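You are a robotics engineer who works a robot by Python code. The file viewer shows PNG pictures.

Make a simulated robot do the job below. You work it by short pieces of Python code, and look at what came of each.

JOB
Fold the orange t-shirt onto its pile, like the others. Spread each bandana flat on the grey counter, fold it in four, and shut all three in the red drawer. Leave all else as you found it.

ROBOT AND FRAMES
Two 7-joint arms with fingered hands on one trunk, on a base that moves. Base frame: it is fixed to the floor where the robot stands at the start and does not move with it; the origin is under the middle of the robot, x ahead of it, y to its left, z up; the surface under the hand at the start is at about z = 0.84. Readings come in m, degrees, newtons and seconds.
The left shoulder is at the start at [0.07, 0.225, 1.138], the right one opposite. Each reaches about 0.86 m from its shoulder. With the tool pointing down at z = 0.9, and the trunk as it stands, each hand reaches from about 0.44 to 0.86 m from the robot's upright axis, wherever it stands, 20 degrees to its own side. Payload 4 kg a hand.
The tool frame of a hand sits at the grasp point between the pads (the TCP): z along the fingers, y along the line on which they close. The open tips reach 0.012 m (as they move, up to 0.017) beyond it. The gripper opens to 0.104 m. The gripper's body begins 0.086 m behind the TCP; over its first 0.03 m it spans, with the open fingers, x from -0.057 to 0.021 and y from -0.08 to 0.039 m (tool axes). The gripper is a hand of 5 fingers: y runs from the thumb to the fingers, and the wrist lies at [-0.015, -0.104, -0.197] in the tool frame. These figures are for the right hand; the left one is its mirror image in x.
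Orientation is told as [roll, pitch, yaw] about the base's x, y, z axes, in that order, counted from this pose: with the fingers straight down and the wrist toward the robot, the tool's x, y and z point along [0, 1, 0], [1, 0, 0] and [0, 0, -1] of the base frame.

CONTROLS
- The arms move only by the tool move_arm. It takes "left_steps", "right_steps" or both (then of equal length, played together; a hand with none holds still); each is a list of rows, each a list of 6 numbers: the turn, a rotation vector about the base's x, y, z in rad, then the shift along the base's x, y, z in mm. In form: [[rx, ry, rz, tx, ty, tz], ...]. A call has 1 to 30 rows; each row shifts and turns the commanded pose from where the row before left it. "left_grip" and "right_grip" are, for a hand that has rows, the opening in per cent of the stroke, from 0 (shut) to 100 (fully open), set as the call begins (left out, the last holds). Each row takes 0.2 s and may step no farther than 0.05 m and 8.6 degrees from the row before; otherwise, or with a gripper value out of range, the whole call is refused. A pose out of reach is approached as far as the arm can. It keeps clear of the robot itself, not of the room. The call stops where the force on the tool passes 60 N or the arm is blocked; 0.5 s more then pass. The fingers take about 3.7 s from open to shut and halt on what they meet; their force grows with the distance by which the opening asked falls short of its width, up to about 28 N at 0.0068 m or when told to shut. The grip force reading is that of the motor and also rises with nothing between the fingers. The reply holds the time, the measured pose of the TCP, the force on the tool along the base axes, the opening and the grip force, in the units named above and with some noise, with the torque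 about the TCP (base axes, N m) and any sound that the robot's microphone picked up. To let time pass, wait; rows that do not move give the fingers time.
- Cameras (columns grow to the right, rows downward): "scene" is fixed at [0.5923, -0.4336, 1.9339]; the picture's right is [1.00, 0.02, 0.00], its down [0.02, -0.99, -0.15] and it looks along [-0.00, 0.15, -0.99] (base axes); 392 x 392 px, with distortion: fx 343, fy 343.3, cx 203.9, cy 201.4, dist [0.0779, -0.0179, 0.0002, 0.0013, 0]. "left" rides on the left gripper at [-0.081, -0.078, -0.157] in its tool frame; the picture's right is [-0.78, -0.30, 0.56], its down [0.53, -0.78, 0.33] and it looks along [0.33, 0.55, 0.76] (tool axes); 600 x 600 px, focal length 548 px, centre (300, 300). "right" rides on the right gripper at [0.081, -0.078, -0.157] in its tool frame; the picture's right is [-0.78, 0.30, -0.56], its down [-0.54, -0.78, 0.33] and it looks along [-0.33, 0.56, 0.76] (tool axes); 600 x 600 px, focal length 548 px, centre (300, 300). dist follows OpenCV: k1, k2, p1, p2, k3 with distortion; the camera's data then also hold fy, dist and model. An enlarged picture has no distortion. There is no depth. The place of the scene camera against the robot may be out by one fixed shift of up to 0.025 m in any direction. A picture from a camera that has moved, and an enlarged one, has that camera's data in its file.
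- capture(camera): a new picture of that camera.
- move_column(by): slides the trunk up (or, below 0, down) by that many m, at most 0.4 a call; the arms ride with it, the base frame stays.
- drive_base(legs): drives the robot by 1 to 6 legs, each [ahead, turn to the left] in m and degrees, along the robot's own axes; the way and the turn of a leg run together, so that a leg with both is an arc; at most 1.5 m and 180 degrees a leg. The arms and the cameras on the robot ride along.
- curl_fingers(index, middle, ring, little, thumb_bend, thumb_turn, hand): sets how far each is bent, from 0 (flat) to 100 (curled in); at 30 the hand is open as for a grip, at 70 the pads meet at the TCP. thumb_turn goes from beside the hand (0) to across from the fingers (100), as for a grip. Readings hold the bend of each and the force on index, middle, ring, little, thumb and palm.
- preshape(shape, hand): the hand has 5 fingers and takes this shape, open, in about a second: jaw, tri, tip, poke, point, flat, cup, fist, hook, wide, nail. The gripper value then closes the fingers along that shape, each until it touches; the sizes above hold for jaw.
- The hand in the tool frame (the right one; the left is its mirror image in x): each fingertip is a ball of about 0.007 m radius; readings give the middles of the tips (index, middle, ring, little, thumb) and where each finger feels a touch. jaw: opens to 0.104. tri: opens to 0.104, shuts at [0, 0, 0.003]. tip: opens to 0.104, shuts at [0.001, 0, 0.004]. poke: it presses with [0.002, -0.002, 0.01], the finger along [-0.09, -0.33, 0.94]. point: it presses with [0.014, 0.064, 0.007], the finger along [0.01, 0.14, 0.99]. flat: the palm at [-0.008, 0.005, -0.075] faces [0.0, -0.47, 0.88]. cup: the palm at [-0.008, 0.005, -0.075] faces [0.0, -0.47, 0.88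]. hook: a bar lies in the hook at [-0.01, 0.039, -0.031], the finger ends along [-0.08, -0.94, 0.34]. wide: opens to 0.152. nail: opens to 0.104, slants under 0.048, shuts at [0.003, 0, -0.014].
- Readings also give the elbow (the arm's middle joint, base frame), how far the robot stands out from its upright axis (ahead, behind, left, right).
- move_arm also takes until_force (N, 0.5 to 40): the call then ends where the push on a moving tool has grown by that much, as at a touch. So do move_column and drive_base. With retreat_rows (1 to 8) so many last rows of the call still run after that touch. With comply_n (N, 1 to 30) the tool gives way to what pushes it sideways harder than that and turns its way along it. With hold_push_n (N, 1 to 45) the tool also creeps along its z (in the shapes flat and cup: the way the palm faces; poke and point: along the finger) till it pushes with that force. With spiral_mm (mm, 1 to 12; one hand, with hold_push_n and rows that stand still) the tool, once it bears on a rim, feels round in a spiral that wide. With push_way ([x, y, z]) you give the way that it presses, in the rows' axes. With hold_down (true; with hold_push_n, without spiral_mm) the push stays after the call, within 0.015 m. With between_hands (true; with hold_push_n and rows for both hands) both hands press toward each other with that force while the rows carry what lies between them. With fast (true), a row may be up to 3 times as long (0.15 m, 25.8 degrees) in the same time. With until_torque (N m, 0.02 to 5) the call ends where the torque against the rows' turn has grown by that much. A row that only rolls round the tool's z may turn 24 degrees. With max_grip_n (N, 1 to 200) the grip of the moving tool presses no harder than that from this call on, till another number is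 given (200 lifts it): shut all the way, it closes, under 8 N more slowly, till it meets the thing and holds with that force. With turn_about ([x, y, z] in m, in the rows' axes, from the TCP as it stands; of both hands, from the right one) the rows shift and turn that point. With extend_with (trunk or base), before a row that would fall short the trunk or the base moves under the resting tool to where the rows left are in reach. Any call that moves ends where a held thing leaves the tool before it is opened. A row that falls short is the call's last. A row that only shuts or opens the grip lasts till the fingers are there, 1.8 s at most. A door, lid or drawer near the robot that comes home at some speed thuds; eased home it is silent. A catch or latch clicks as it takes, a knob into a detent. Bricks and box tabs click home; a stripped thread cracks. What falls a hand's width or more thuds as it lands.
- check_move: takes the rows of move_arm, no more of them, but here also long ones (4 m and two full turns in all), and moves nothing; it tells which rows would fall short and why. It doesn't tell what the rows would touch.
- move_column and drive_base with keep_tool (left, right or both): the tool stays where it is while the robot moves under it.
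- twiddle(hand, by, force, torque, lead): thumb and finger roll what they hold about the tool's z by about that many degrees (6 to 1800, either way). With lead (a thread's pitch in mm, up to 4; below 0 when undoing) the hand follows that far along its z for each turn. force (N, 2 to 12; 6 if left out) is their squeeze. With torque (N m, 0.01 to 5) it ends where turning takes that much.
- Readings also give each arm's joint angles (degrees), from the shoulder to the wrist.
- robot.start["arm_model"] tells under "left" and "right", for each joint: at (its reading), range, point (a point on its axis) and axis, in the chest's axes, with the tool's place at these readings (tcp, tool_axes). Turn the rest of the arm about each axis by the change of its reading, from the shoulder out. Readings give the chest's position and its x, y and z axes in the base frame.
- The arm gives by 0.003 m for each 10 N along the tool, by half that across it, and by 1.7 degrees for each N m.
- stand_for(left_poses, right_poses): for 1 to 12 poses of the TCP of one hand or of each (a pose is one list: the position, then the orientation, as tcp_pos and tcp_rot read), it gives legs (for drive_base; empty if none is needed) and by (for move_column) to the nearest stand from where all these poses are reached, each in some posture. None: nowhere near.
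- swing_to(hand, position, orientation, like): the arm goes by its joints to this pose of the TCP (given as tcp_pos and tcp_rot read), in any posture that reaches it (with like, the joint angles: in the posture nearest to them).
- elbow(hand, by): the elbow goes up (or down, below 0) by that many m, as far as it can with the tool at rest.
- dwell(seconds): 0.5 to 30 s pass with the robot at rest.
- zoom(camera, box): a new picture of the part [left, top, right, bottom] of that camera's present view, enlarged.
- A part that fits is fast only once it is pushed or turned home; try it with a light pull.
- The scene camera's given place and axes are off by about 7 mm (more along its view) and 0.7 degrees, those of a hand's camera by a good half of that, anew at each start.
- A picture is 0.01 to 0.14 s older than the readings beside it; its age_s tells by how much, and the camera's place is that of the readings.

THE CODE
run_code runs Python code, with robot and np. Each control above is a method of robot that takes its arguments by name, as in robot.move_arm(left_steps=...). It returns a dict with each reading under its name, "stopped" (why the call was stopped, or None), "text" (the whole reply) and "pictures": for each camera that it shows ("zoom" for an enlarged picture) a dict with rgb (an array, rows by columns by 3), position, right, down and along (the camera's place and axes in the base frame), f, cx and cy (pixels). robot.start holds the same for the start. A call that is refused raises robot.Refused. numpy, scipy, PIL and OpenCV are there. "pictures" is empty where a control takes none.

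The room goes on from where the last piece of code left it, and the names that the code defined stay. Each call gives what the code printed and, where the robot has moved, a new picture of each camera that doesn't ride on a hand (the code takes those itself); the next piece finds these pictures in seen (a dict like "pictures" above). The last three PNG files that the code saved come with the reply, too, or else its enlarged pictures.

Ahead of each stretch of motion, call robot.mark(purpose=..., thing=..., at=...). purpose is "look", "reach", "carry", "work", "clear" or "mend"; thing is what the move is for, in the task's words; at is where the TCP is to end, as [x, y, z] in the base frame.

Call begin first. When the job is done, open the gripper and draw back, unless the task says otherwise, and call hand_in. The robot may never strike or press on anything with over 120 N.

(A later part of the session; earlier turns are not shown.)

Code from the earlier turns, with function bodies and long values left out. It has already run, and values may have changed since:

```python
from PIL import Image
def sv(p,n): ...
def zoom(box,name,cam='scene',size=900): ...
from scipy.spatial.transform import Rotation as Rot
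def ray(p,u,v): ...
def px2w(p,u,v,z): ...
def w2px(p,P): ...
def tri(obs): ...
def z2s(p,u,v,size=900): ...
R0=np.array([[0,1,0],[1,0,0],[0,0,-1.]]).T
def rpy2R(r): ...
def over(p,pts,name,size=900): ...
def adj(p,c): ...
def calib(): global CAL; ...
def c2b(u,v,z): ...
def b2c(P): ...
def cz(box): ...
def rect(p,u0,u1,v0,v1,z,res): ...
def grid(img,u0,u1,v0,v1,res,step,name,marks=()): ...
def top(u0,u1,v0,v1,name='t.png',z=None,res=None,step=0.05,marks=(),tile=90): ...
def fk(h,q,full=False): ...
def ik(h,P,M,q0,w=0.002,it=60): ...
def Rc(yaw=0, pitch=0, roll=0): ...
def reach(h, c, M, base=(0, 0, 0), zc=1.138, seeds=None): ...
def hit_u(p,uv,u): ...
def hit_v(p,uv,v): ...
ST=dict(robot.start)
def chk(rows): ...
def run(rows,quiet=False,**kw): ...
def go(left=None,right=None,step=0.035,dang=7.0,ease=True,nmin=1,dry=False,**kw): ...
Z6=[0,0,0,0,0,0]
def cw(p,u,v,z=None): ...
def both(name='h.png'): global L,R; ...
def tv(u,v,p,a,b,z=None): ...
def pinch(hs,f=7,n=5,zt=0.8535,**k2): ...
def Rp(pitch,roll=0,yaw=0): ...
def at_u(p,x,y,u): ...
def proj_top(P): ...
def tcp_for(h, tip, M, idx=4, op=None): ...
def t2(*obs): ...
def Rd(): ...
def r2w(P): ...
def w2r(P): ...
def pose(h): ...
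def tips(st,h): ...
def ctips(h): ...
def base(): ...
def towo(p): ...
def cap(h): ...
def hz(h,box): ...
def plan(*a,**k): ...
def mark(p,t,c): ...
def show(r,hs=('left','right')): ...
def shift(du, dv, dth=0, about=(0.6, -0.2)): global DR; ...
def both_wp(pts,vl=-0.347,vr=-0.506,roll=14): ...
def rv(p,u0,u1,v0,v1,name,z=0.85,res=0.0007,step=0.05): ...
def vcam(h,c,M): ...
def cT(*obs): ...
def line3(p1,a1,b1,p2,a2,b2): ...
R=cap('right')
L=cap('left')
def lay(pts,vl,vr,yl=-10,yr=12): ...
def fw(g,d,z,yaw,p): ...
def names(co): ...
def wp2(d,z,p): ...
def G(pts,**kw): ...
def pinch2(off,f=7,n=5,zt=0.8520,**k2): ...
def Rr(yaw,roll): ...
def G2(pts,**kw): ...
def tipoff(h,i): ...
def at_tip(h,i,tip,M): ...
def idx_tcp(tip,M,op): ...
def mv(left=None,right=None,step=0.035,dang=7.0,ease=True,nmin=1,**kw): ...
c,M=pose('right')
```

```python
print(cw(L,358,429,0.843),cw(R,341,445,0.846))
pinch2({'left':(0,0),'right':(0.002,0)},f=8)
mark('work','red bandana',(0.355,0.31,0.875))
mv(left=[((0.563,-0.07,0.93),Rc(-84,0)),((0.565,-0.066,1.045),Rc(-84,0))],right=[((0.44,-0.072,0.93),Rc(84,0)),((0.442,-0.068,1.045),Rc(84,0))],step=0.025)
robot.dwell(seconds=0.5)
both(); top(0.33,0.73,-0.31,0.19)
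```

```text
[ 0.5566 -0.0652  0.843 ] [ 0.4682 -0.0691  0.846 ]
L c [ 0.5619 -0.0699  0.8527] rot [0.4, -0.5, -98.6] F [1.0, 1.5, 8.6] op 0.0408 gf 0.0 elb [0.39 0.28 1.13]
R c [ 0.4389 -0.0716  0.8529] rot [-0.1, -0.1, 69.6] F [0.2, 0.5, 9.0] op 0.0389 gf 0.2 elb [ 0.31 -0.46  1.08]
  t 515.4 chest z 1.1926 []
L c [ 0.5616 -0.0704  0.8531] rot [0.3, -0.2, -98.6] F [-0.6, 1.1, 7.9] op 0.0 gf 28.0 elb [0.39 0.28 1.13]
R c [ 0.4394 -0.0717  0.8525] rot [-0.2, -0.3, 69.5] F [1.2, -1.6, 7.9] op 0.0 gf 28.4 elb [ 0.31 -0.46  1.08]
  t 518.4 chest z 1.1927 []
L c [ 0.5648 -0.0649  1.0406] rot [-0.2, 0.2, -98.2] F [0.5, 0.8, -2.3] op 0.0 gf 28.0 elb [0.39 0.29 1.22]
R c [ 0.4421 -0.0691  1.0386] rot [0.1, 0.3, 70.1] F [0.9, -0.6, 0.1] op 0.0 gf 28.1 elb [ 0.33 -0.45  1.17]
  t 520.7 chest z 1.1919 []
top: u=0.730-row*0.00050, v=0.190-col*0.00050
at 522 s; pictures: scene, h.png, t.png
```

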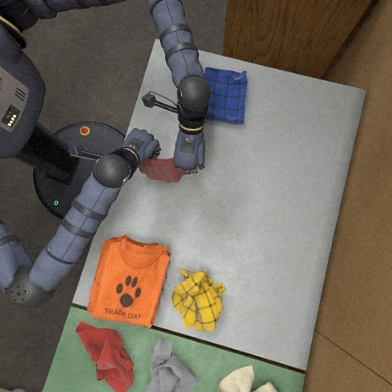

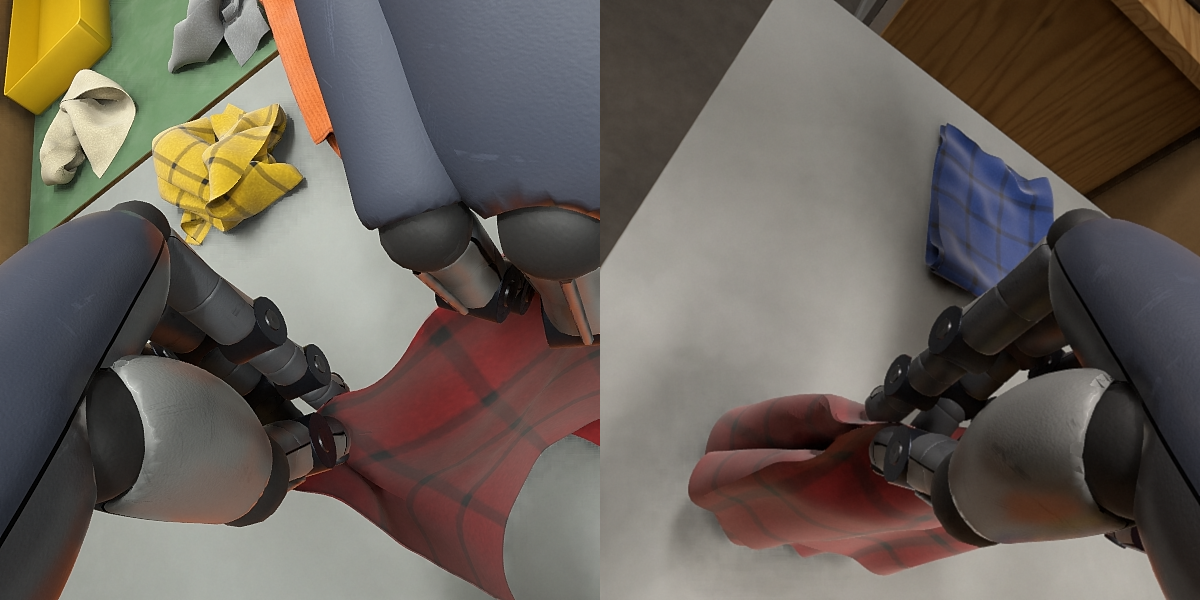

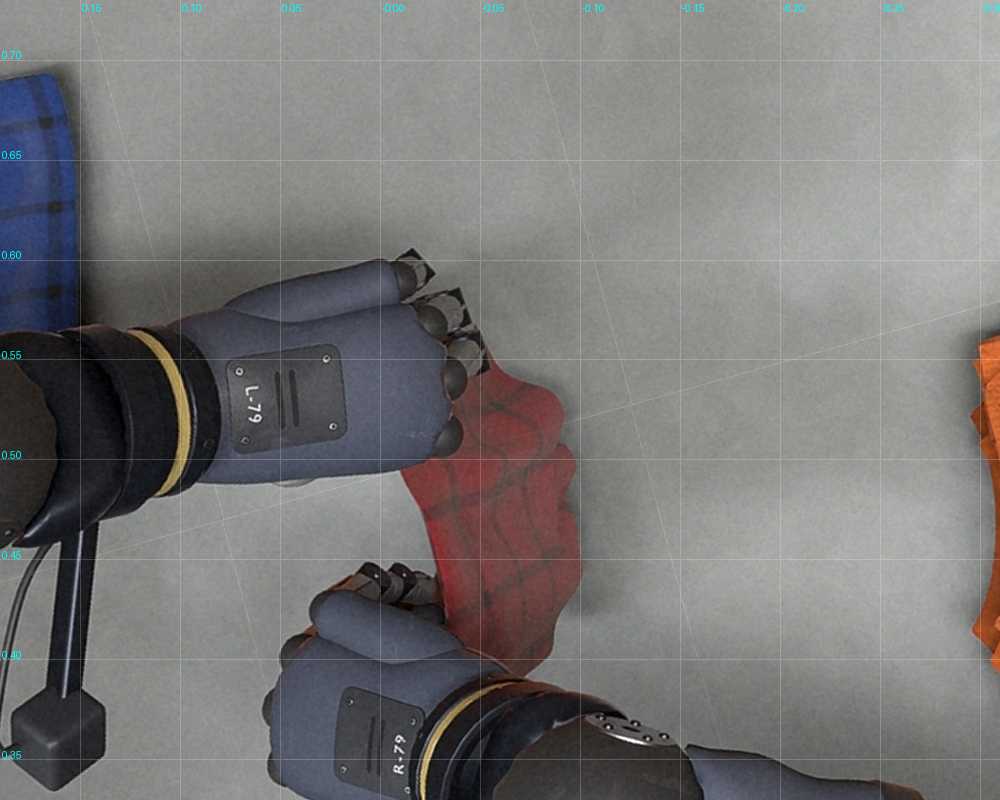

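```python
def P6(c,M):
    pos=w2r(c2b(*c)); Mr_=Rd().T@M
    e=Rot.from_matrix(Mr_@R0.T).as_euler('xyz',degrees=True)
    return [float(x) for x in list(pos)+list(e)]
print(P6(*pose('left')),ST['left_tcp_pos'],ST['left_tcp_rot'])
lp=[P6((0.482,0.15,1.01),Rr(-80,0)),P6((0.482,0.31,0.875),Rr(-80,-25)),P6((0.482,0.33,0.91),Rr(-80,-15))]
rp=[P6((0.357,0.15,1.01),Rr(86,0)),P6((0.357,0.31,0.875),Rr(86,-25)),P6((0.357,0.33,0.91),Rr(86,-15))]
r=robot.stand_for(left_poses=lp,right_poses=rp); print(r['text'][:600])
```

```text
[0.5392000000000002, -0.20250000000000007, 1.0406, -0.200000000000013, 0.2000000000000003, -98.2] [0.5392, -0.2025, 1.0406] [-0.2, 0.2, -98.2]
legs: [[0.0, -90.0], [-0.225, 0.0], [0.0, 90.0]]
by: 0.0
at 523 s; pictures: scene
```

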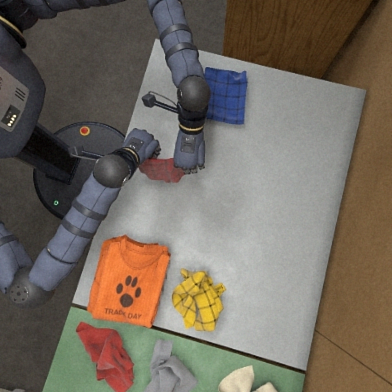

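```python
def pair(cn,ang,tilt=0,d=0.126,yl=-84,yr=84,z=None):
    # cn: near (right) hand; the far (left) hand stands d away in direction ang; tilt>0: fingers point left of that direction
    a=np.radians(ang); e=np.array([np.cos(a),np.sin(a),0]); T=Rot.from_rotvec(np.radians(tilt)*c2b(*e)).as_matrix()
    return (tuple(np.array(cn)+d*e),T@Rc(yl+ang,0)),(tuple(cn),T@Rc(yr+ang,0))
def mvp(ps,**kw): return mv(left=[p[0] for p in ps],right=[p[1] for p in ps],**kw)
mark('carry','red bandana',(0.357,0.32,0.872))
mvp([pair((0.425,-0.07,1.075),-12)],step=0.02,quiet=True)
show(robot.drive_base(legs=[[0,34]])); print(base())
robot.dwell(seconds=0.5)
both(); top(0.30,0.75,-0.05,0.42)
```

```text
L c [0.482  0.2155 1.0748] rot [0.1, 0.1, -76.4] F [-2.2, -0.1, -0.8] op 0.0 gf 27.5 elb [0.16 0.43 1.23]
R c [0.365  0.17   1.0757] rot [0.2, -0.2, 91.3] F [3.7, -1.2, -0.3] op 0.0 gf 28.4 elb [ 0.5  -0.21  1.19]
  t 526.6 chest z 1.1927 []
(-0.0007, -0.0516, 30.6)
top: u=0.750-row*0.00047, v=0.420-col*0.00047
at 528 s; pictures: scene, h.png, t.png
```

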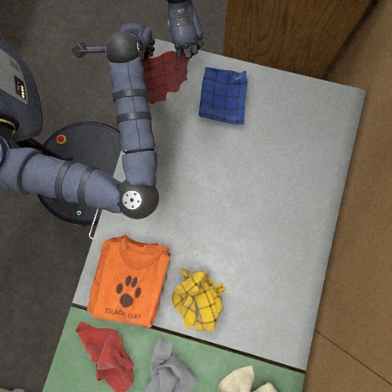

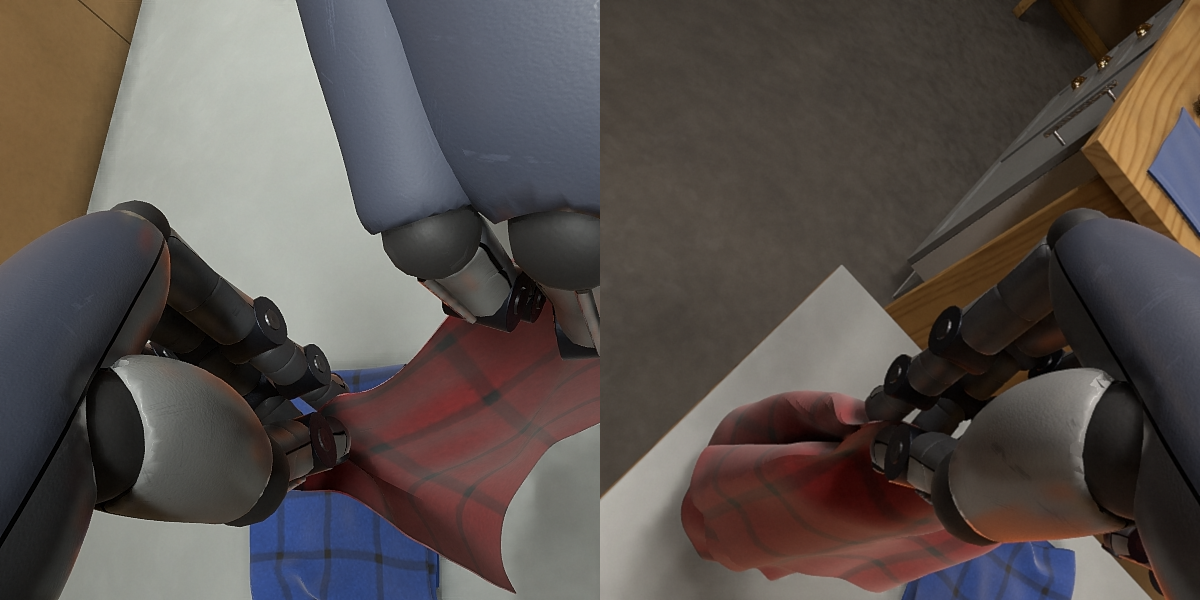

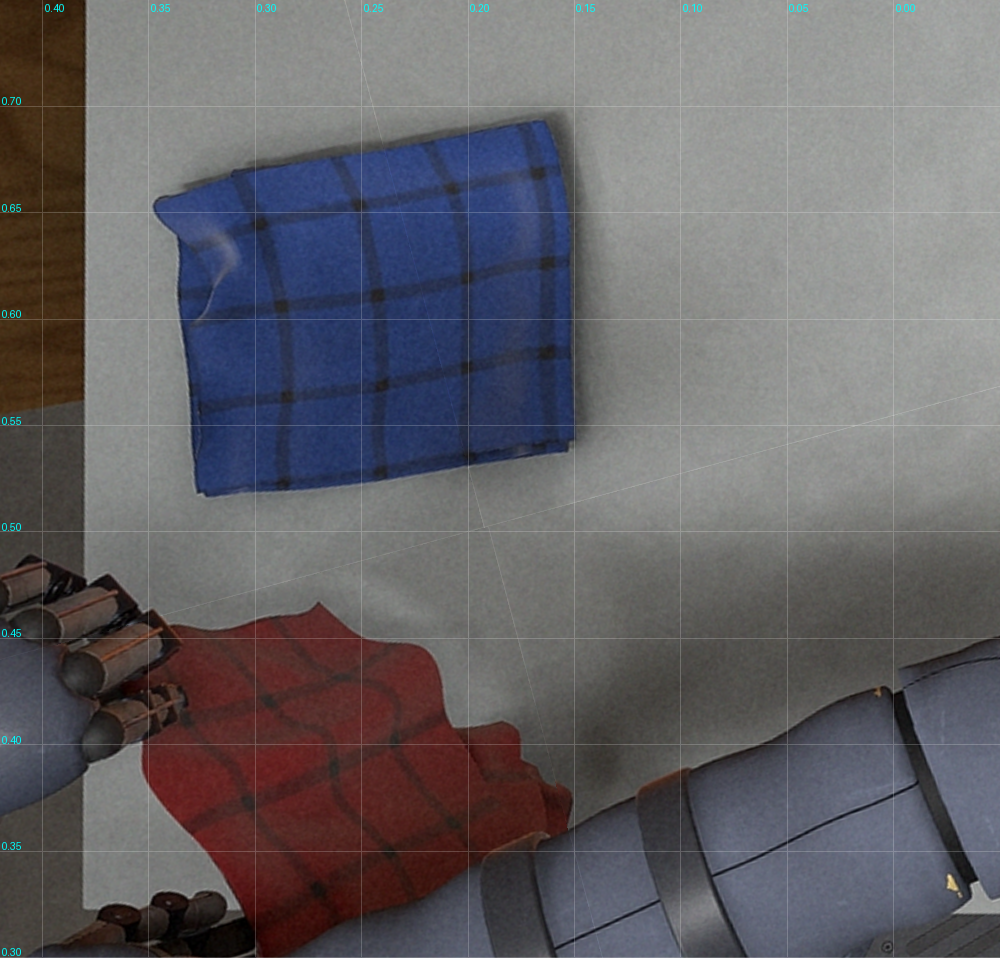

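```python
ps=[pair((0.384,0.155,1.025),9,0),pair((0.381,0.178,0.985),7,-8),pair((0.374,0.24,0.92),7,-22),pair((0.365,0.31,0.872),7,-33)]
rows=plan({'left':[p[0] for p in ps],'right':[p[1] for p in ps]},0.02,6,True,1); print(chk(rows))
```

```text
left hand would fall short: row 15, 16, 17 (row 15: the arm is stretched; short by 0.005 m and 1.0 degrees; the last pose is in reach with the trunk moved by -0.1 m; with extend_with the robot looks for a place from which the rows are in reach)
left fingertips at the last pose, as now bent (base frame): [[0.556, 0.189, 0.871], [0.575, 0.191, 0.868], [0.591, 0.194, 0.871], [0.606, 0.199, 0.881], [0.562, 0.201, 0.864]]
right fingertips at the last pose, as now bent (base frame): [[0.432, 0.211, 0.867], [0.451, 0.209, 0.867], [0.465, 0.204, 0.873], [0.481, 0.209, 0.884], [0.438, 0.201, 0.875]]
at 529 s; pictures: scene
```

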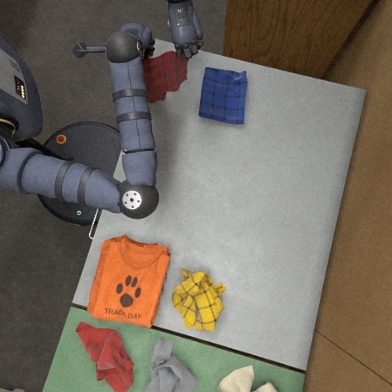

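```python
ps=[pair((0.384,0.155,1.025),9,0,yl=-81),pair((0.381,0.178,0.985),7,-7,yl=-78),pair((0.374,0.24,0.92),7,-19,yl=-73),pair((0.365,0.308,0.872),7,-30,yl=-70)]
mvp(ps,step=0.02,dang=6)
both(); top(0.28,0.72,-0.02,0.42)
```

```text
L c [0.4891 0.3238 0.8721] rot [-11.1, -28.2, -74.8] F [0.0, -0.4, -0.1] op 0.0 gf 27.8 elb [0.17 0.39 1.07]
R c [0.3645 0.3084 0.8719] rot [-3.4, 29.8, 75.7] F [1.8, -0.6, -0.4] op 0.0 gf 28.1 elb [0.41 0.01 1.13]
  t 533.2 chest z 1.1917 []
top: u=0.720-row*0.00044, v=0.420-col*0.00044
at 533 s; pictures: scene, h.png, t.png
```

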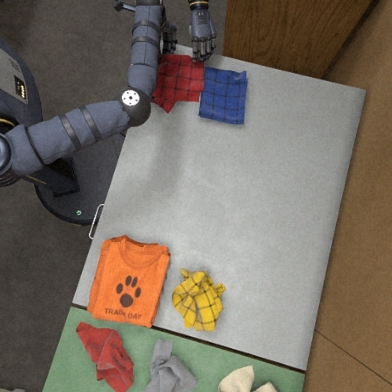

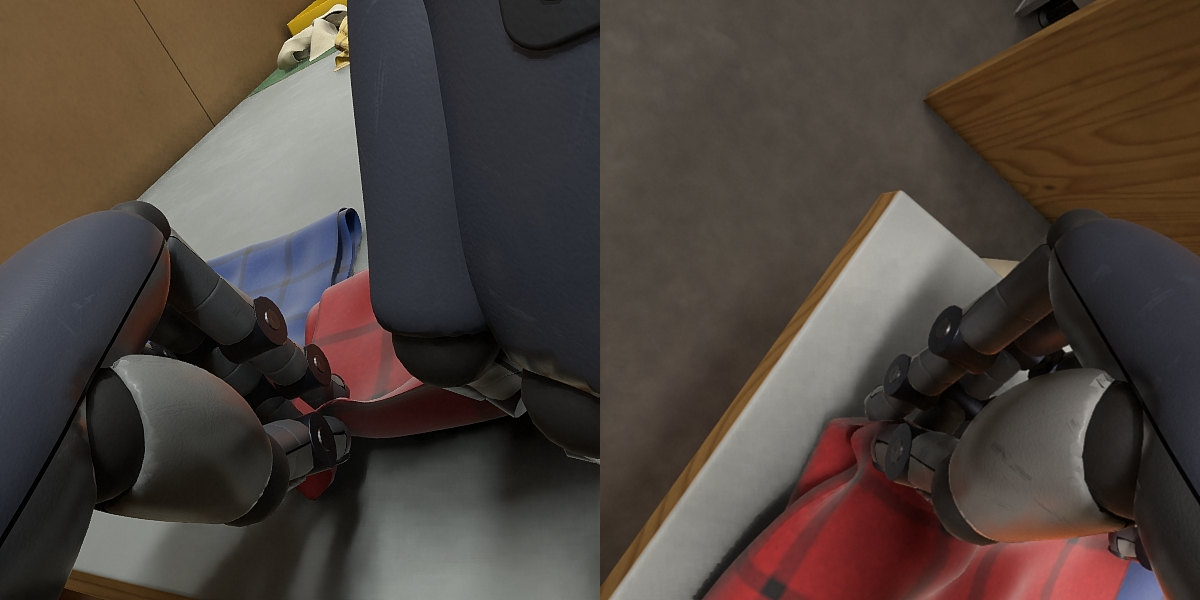

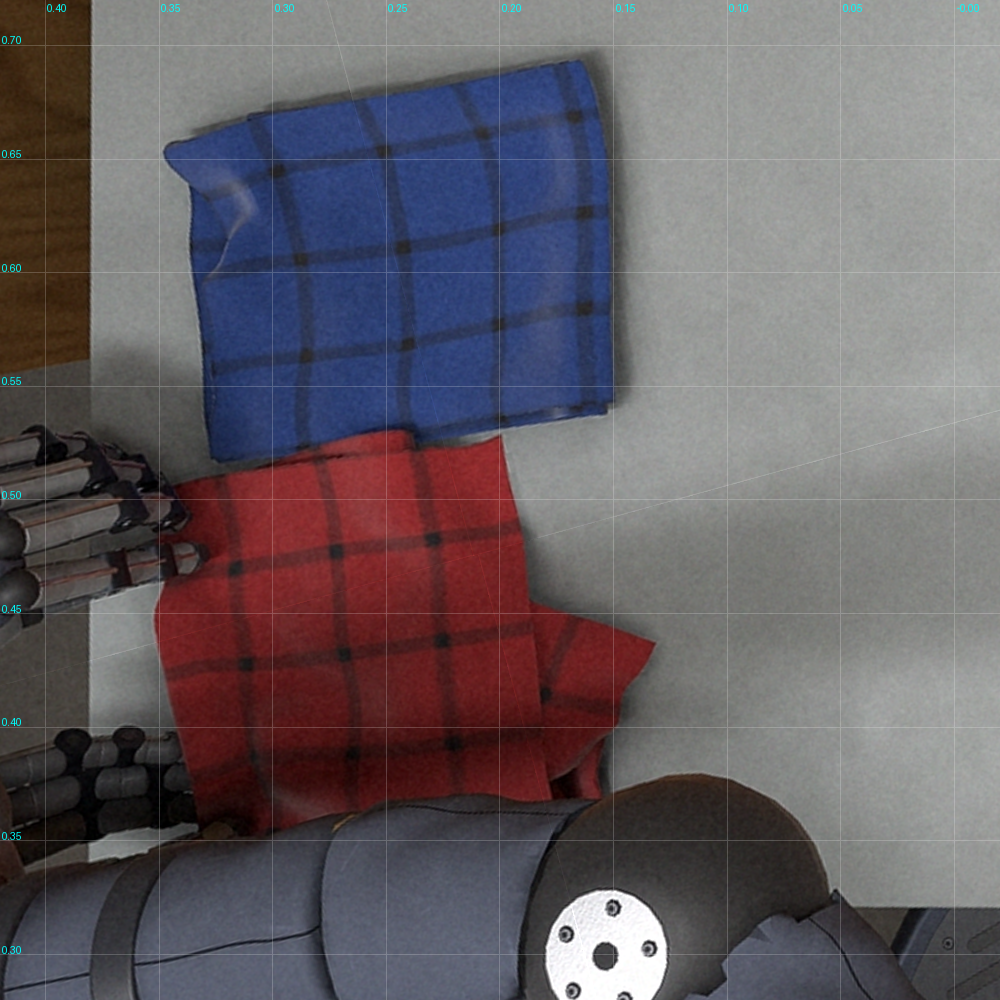

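```python
mark('mend','red bandana',(0.40,0.12,0.93))
mvp([pair((0.365,0.311,0.877),7,-27,yl=-70)],nmin=4,ease=False,left_grip=33,right_grip=33,quiet=True)
mv(left=[((0.485,0.33,0.91),Rr(-58,-15)),((0.485,0.33,0.945),Rc(-25,0)),((0.485,0.32,0.95),Rc(0,0))],
   right=[((0.365,0.305,0.915),Rr(85,-15)),((0.375,0.21,0.945),Rc(55,0)),((0.385,0.12,0.935),Rc(28,0))],step=0.03)
both(); top(0.32,0.62,0.08,0.38)
```

```text
L c [0.4859 0.3198 0.9501] rot [-0.1, -0.2, -14.3] F [0.7, 1.0, 0.2] op 0.0346 gf 0.1 elb [0.11 0.46 1.22]
R c [0.3863 0.1197 0.9352] rot [0.2, 0.0, 13.4] F [-0.8, 0.8, -0.7] op 0.0346 gf 0.0 elb [ 0.5  -0.18  1.13]
  t 537.7 chest z 1.1922 []
top: u=0.620-row*0.00030, v=0.380-col*0.00030
at 538 s; pictures: scene, h.png, t.png
```

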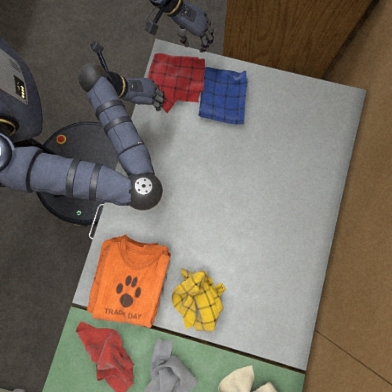

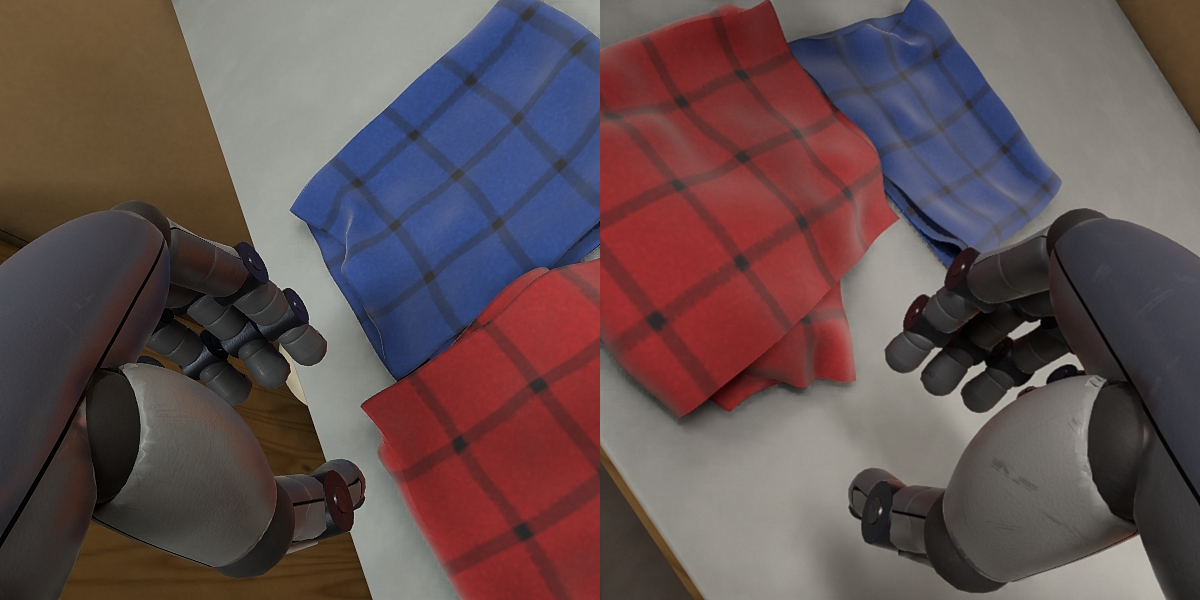

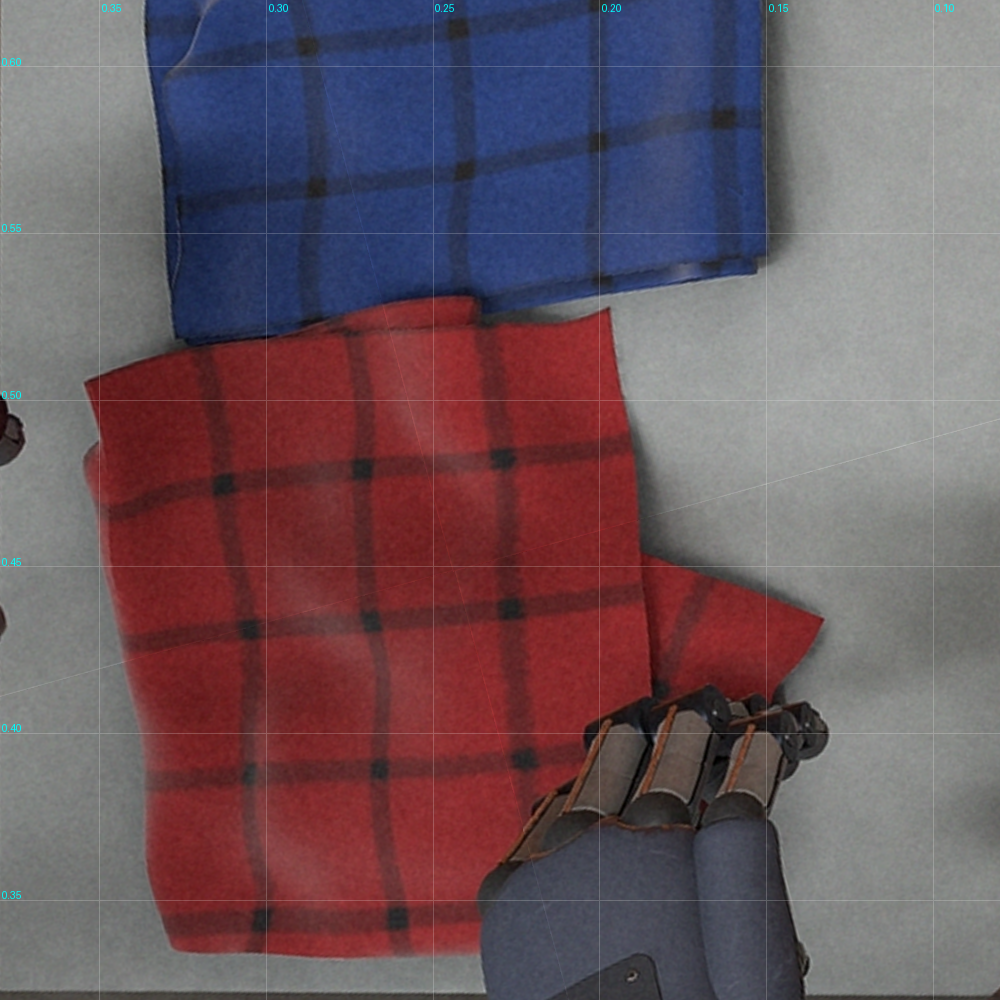

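```python
RZ=hz('right',[50,170,320,440]); Image.fromarray(RZ['rgb']).resize((1000,1000),Image.LANCZOS).save('z.png')
print(tv(0.434,0.133,R,255,381),tv(0.528,0.197,R,299,217),cw(R,130,411),cw(R,82,418,0.85))
```

```text
(array([0.4347, 0.1293, 0.8462]), 0.0015) (array([0.5286, 0.1934, 0.8456]), 0.0011) [0.3724 0.1522 0.843 ] [0.3517 0.1614 0.85  ]
at 538 s; pictures: z.png
```

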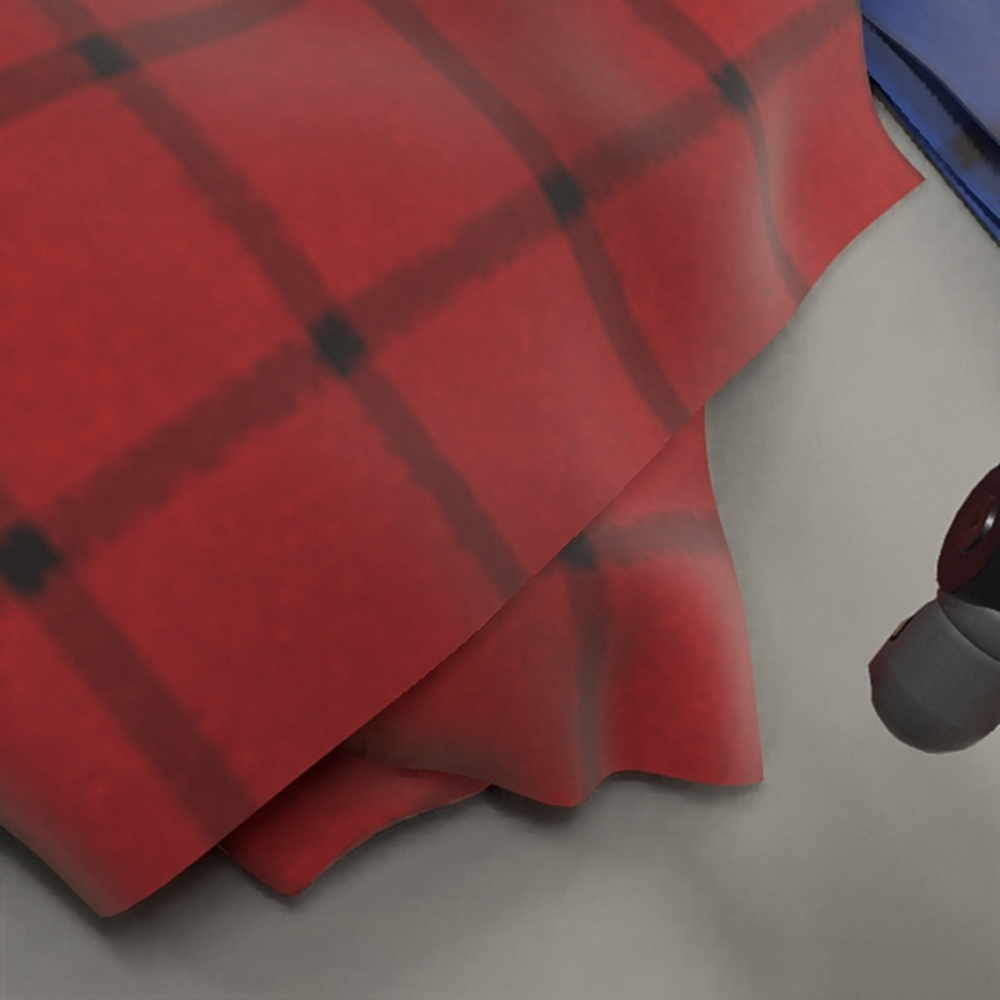

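```python
print(cw(R,299,217,0.845),cw(R,255,381,0.845),cw(R,241,281,0.845),cw(L,290,210,0.86),cw(L,548,269,0.858), cw(R,460,182,0.855))
cTR=cw(R,299,217,0.845)
tc=(cTR[0]-0.0245,cTR[1]+0.0195,0.865); print(tc)
mv(left=[((0.497,0.25,0.925),Rc(-28,0)),((tc[0],tc[1]+0.003,0.89),Rc(-38,0)),(tc,Rc(-38,0))],
   right=[((0.39,0.05,0.95),Rc(32,2)),((0.40,0.0,0.96),Rc(35,3)),((0.405,-0.02,0.965),Rc(36,3))],step=0.022,left_grip=30)
both(); print(ctips('left'))
```

```text
[0.5286 0.1925 0.845 ] [0.4346 0.128  0.845 ] [0.463  0.1767 0.845 ] [0.6584 0.3324 0.86  ] [0.5292 0.2275 0.858 ] [0.6957 0.1534 0.855 ]
(np.float64(0.5041), np.float64(0.212), 0.865)
Traceback (most recent call last):
  File "code192", line 4, in <module>
    mv(left=[((0.497,0.25,0.925),Rc(-28,0)),((tc[0],tc[1]+0.003,0.89),Rc(-38,0)),(tc,Rc(-38,0))],
    ~~^^^^^^^^^^^^^^^^^^^^^^^^^^^^^^^^^^^^^^^^^^^^^^^^^^^^^^^^^^^^^^^^^^^^^^^^^^^^^^^^^^^^^^^^^^^
  File "code177", line 6, in mv
    if 'every row is in reach' not in t: raise RuntimeError('NOT RUN: '+t.split('\n')[0])
                                         ^^^^^^^^^^^^^^^^^^^^^^^^^^^^^^^^^^^^^^^^^^^^^^^^
RuntimeError: NOT RUN: right hand would fall short: row 6, 7, 8, 9, 10 (row 6: joint 4 at its end (1 is at the shoulder); short by 0.018 m and 1.0 degrees; the last pose is in reach with the trunk moved by 0.15 m; with extend_with the robot looks for a place from which the rows are in reach)
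at 538 s; pictures: scene
```

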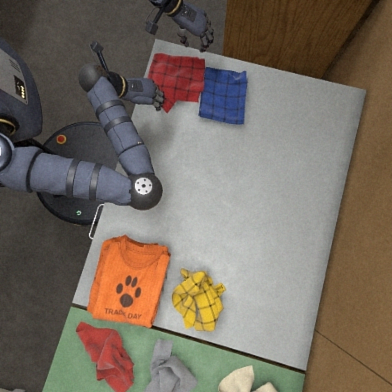

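```python
tc=(0.5005,0.2115,0.865)
mv(left=[((0.497,0.25,0.925),Rc(-16,0)),((tc[0],tc[1]+0.003,0.89),Rc(-22,0)),(tc,Rc(-22,0))],
   right=[((0.42,0.06,0.945),Rc(32,0)),((0.445,0.02,0.95),Rc(35,0)),((0.455,0.0,0.95),Rc(36,0))],step=0.022,left_grip=30)
both(); print(ctips('left'))
```

```text
L c [0.4999 0.2117 0.8642] rot [-0.1, 0.3, -36.3] F [1.0, 0.4, 0.8] op 0.0312 gf 0.1 elb [0.17 0.42 1.17]
R c [ 4.543e-01 -3.000e-04  9.494e-01] rot [-0.2, -0.1, 21.6] F [1.2, 0.6, -1.2] op 0.0346 gf 0.0 elb [ 0.46 -0.37  1.16]
  t 540.0 chest z 1.1921 []
[[0.5189 0.1982 0.8606]
 [0.5249 0.2137 0.8616]
 [0.5309 0.2281 0.8639]
 [0.5395 0.2425 0.876 ]
 [0.478  0.2201 0.861 ]]
at 540 s; pictures: scene, h.png
```

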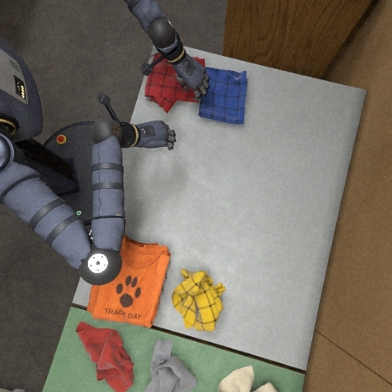

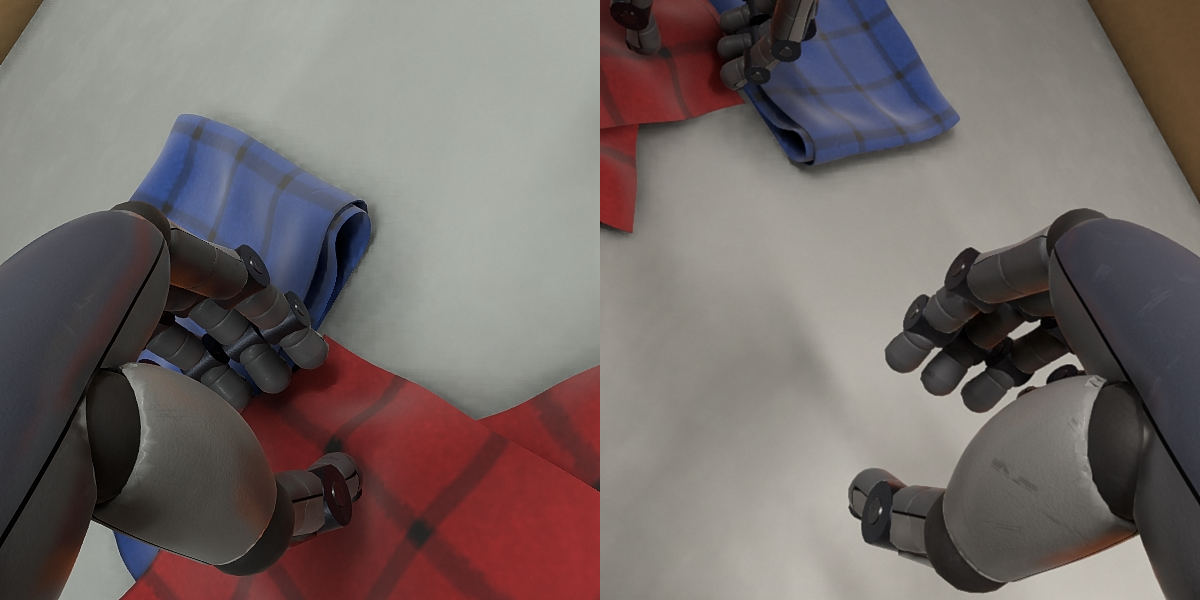

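```python
print(cw(L,327,335,0.845),cw(L,480,419,0.845))
mv(left=[((0.4945,0.2085,0.863),Rc(-22,0,3))],step=0.01,ease=False,quiet=True)
pinch2({'left':(0,0)},f=7.5)
mv(left=[((0.485,0.205,0.90),Rc(-22,2,1)),((0.465,0.20,0.99),Rc(-20,4))],step=0.022)
both(); top(0.30,0.72,0.0,0.42)
```

```text
[0.5277 0.1915 0.845 ] [0.4607 0.1776 0.845 ]
L c [0.495  0.2072 0.8532] rot [3.0, -0.1, -36.3] F [-0.2, 1.3, 9.8] op 0.0305 gf 0.0 elb [0.17 0.42 1.17]
  t 541.9 chest z 1.1921 []
L c [0.4948 0.2074 0.8529] rot [3.1, -0.3, -36.3] F [0.5, 1.5, 7.8] op 0.0 gf 28.1 elb [0.17 0.42 1.17]
  t 544.5 chest z 1.1922 []
L c [0.4645 0.2011 0.9858] rot [0.0, -3.6, -34.3] F [0.8, 1.0, -1.9] op 0.0 gf 28.1 elb [0.13 0.45 1.24]
  t 546.7 chest z 1.1922 []
top: u=0.720-row*0.00042, v=0.420-col*0.00042
at 547 s; pictures: scene, h.png, t.png
```

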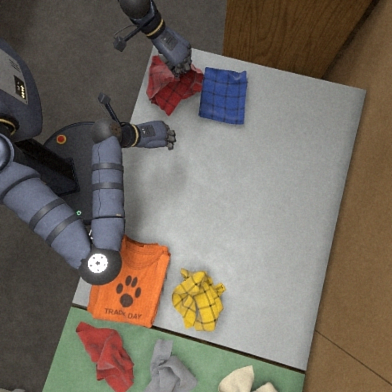

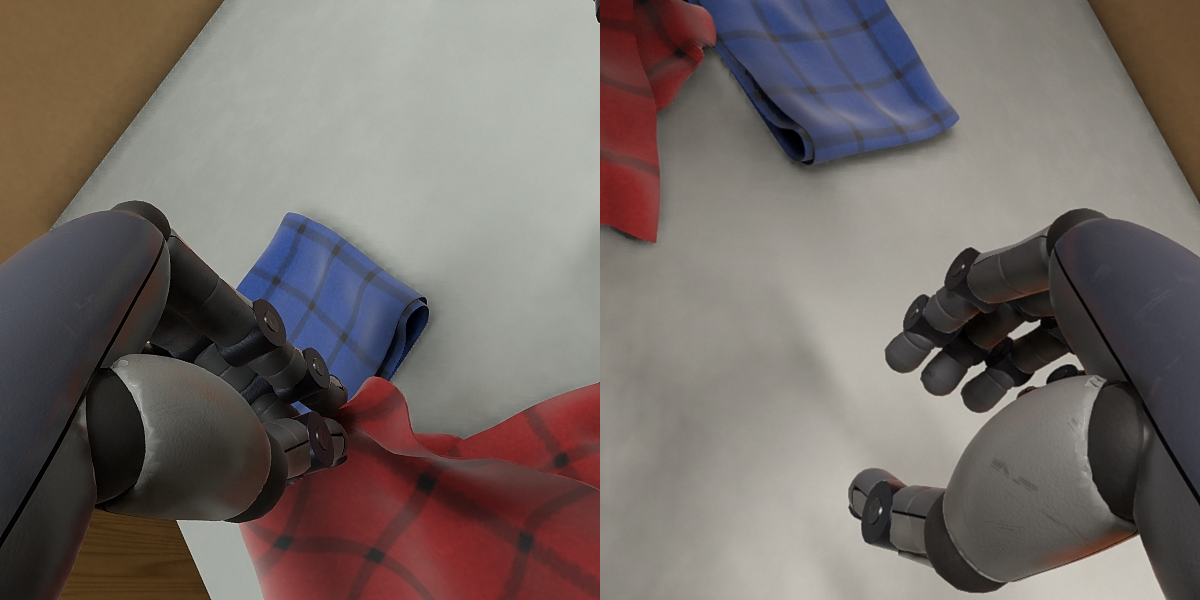

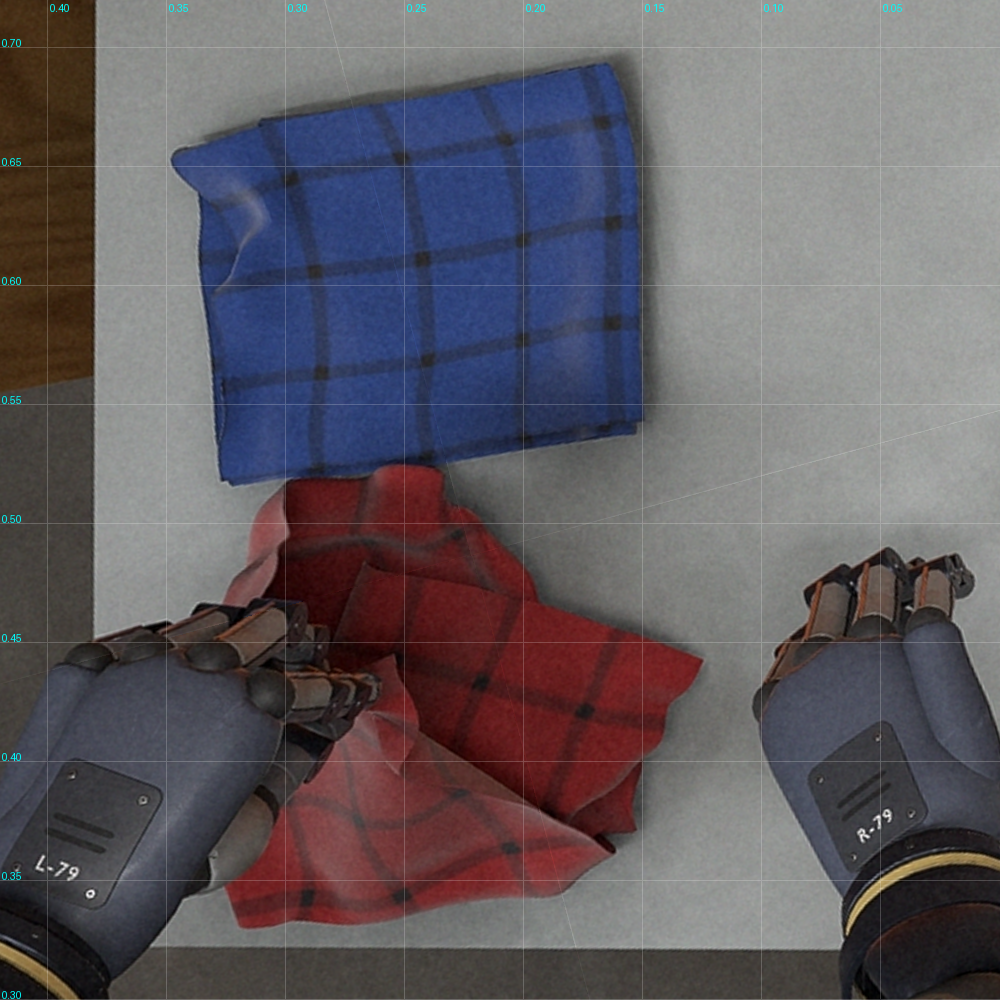

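```python
cBR=cw(R,55,241,0.845); print(cBR)
rc=(cBR[0]-0.004,cBR[1]+0.030,0.865)
mv(left=[((0.452,0.235,0.99),Rr(-22,-6)),((0.44,0.268,0.992),Rr(-24,-13)),((0.437,0.275,0.992),Rr(-25,-15))],
   right=[((0.447,0.07,0.93),Rc(60,0)),((rc[0],rc[1]-0.008,0.893),Rc(82,0)),(rc,Rc(85,0))],step=0.022,right_grip=29)
both(); print(ctips('right'))
```

```text
[0.4442 0.1202 0.845 ]
L c [0.4374 0.2752 0.9915] rot [-13.9, -6.5, -38.3] F [1.2, -0.7, -0.6] op 0.0 gf 28.0 elb [0.06 0.49 1.2 ]
R c [0.4403 0.1505 0.865 ] rot [0.1, 0.1, 70.7] F [0.7, 0.0, 1.6] op 0.0286 gf 0.0 elb [ 0.49 -0.25  1.13]
  t 549.6 chest z 1.1919 []
[[0.4354 0.1723 0.8604]
 [0.4527 0.1709 0.8611]
 [0.4703 0.1714 0.8651]
 [0.4849 0.1723 0.8768]
 [0.4378 0.1275 0.8619]]
at 550 s; pictures: scene, h.png
```

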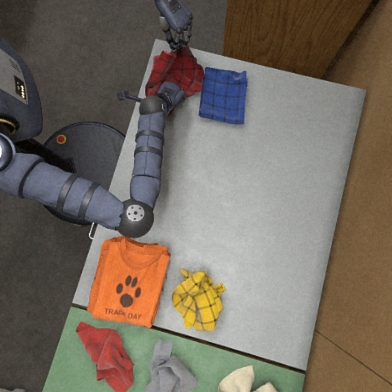

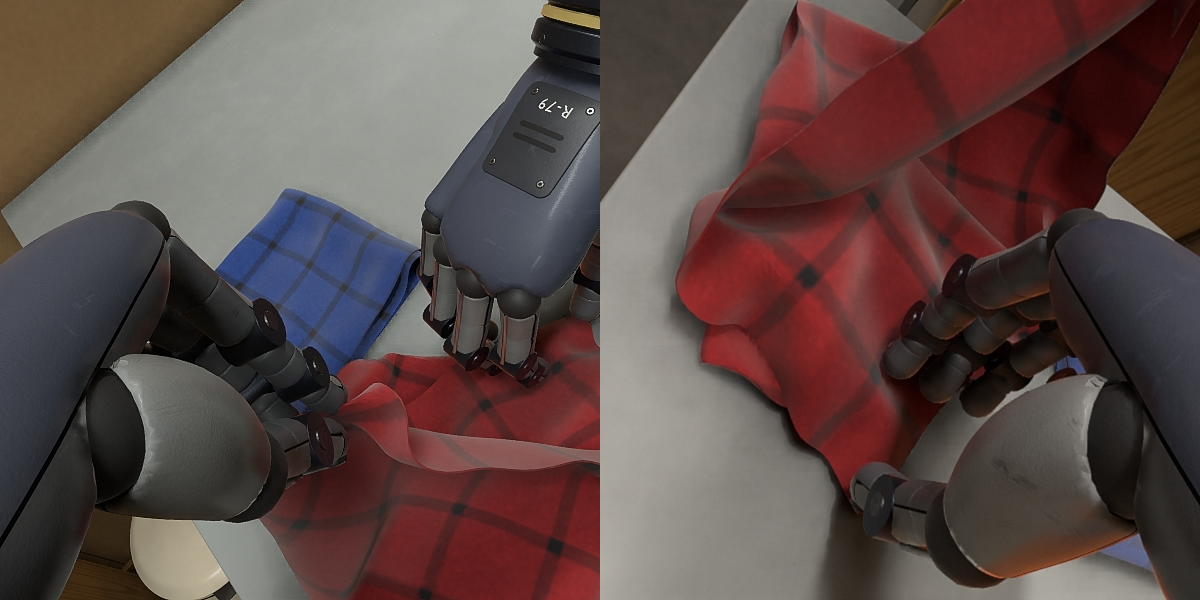

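```python
for x,y in[(252,503),(228,462),(186,407),(301,465),(340,405)]: print(cw(R,x,y,0.846))
pinch2({'right':(-0.001,0.002)},f=7.5)
mv(right=[((0.44,0.14,0.885),Rc(84,0)),((0.45,0.09,0.96),Rc(72,2))],step=0.022)
both(); top(0.30,0.72,0.0,0.42)
```

```text
[0.4404 0.1216 0.846 ]
[0.4274 0.1313 0.846 ]
[0.4067 0.1429 0.846 ]
[0.456  0.1405 0.846 ]
[0.4676 0.1695 0.846 ]
R c [0.4387 0.1533 0.8525] rot [0.0, -0.1, 70.6] F [0.5, 0.3, 4.5] op 0.0312 gf 0.2 elb [ 0.49 -0.25  1.12]
  t 551.1 chest z 1.1919 []
R c [0.4389 0.1532 0.8526] rot [-0.2, -0.4, 71.1] F [-0.1, 0.9, 8.2] op 0.0305 gf 0.1 elb [ 0.49 -0.25  1.12]
  t 552.3 chest z 1.1919 []
R c [0.4385 0.1528 0.8535] rot [-0.1, -0.1, 71.2] F [-0.9, 0.1, 7.6] op 0.0 gf 27.7 elb [ 0.49 -0.25  1.12]
  t 555.2 chest z 1.1919 []
R c [0.4497 0.0896 0.9559] rot [-0.1, -1.5, 57.7] F [1.1, -0.6, -2.0] op 0.0 gf 28.4 elb [ 0.48 -0.32  1.17]
  t 557.2 chest z 1.1922 []
top: u=0.720-row*0.00042, v=0.420-col*0.00042
at 557 s; pictures: scene, h.png, t.png
```

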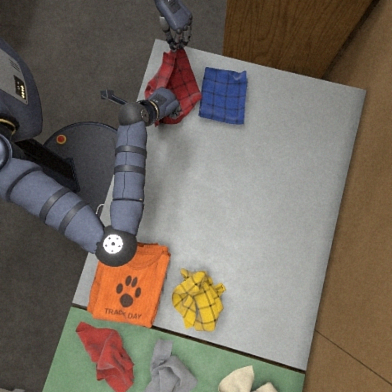

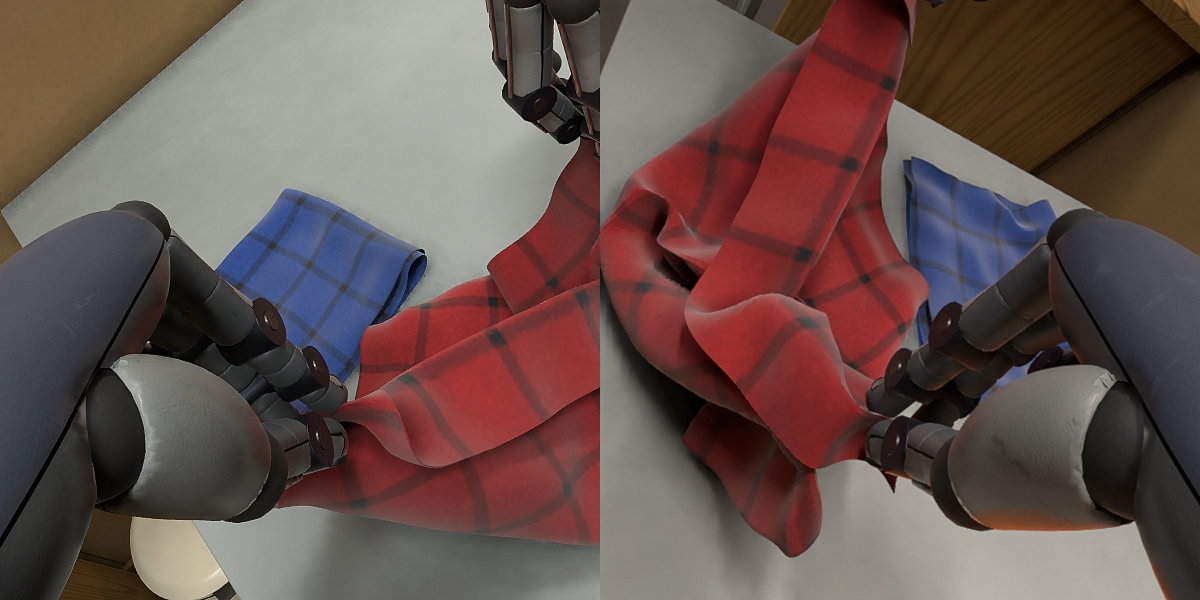

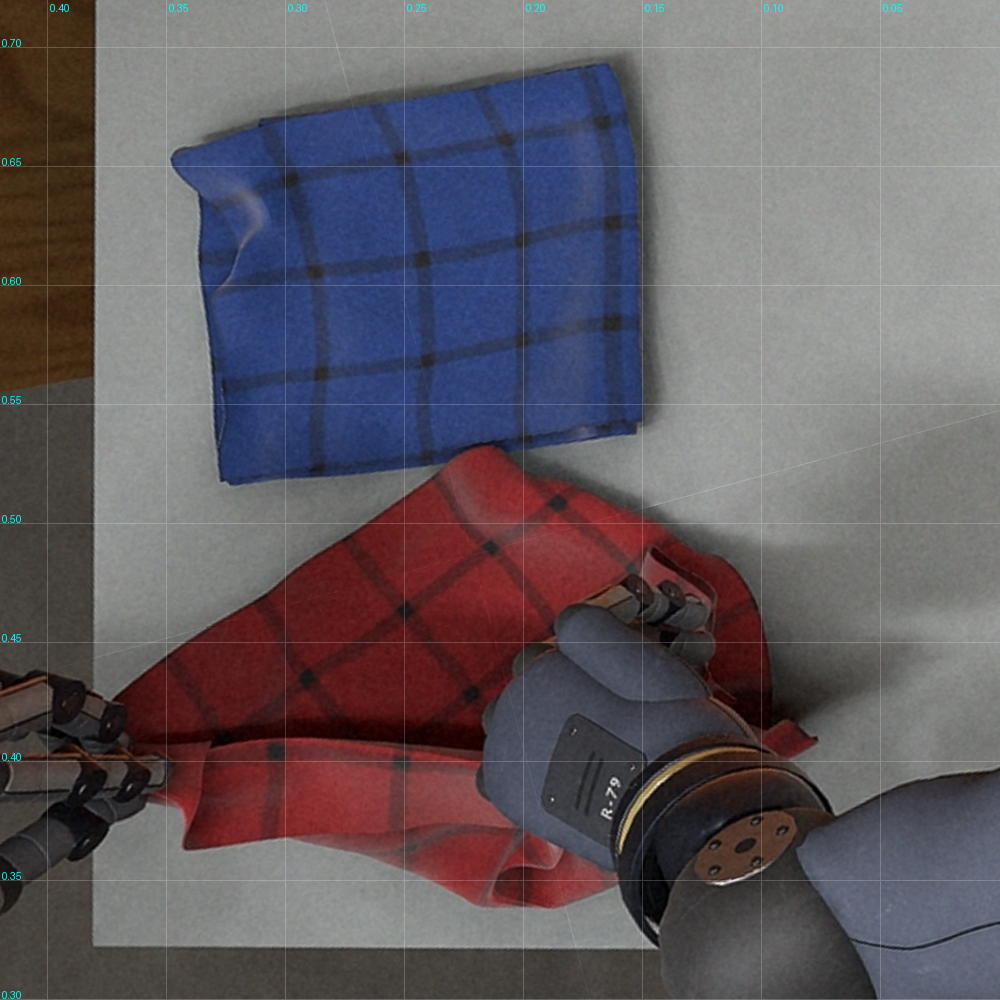

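```python
mark('work','red bandana',(0.47,-0.21,0.872))
mv(left=[((0.445,0.255,1.10),Rc(-5,16)),((0.455,0.24,1.245),Rc(12,36))],right=[((0.485,0.02,1.09),Rc(55,16)),((0.53,-0.028,1.245),Rc(42,36))],step=0.035)
show(robot.drive_base(legs=[[0,-31]])); print(base())
robot.dwell(seconds=0.6)
both(); p=cz([90,80,270,260]); Image.fromarray(p['rgb']).resize((1000,1000),Image.LANCZOS).save('z.png')
```

```text
L c [0.4544 0.2395 1.2456] rot [0.1, -36.1, -2.4] F [1.3, 1.3, -2.5] op 0.0 gf 28.1 elb [0.07 0.46 1.32]
R c [ 0.5299 -0.0276  1.2459] rot [0.5, -36.3, 27.1] F [-1.8, -1.5, 1.4] op 0.0 gf 27.7 elb [ 0.39 -0.46  1.22]
  t 560.3 chest z 1.1924 []
L c [ 0.5391 -0.0329  1.2448] rot [0.1, -36.1, -33.1] F [1.4, -0.3, -2.3] op 0.0 gf 28.0 elb [0.32 0.35 1.32]
R c [ 0.4675 -0.3022  1.2449] rot [0.5, -36.2, -3.6] F [-1.8, 0.1, -2.1] op 0.0 gf 28.1 elb [ 0.13 -0.6   1.22]
  t 562.4 chest z 1.1925 []
(-0.0006, -0.0536, -0.4)
at 564 s; pictures: scene, h.png, z.png
```

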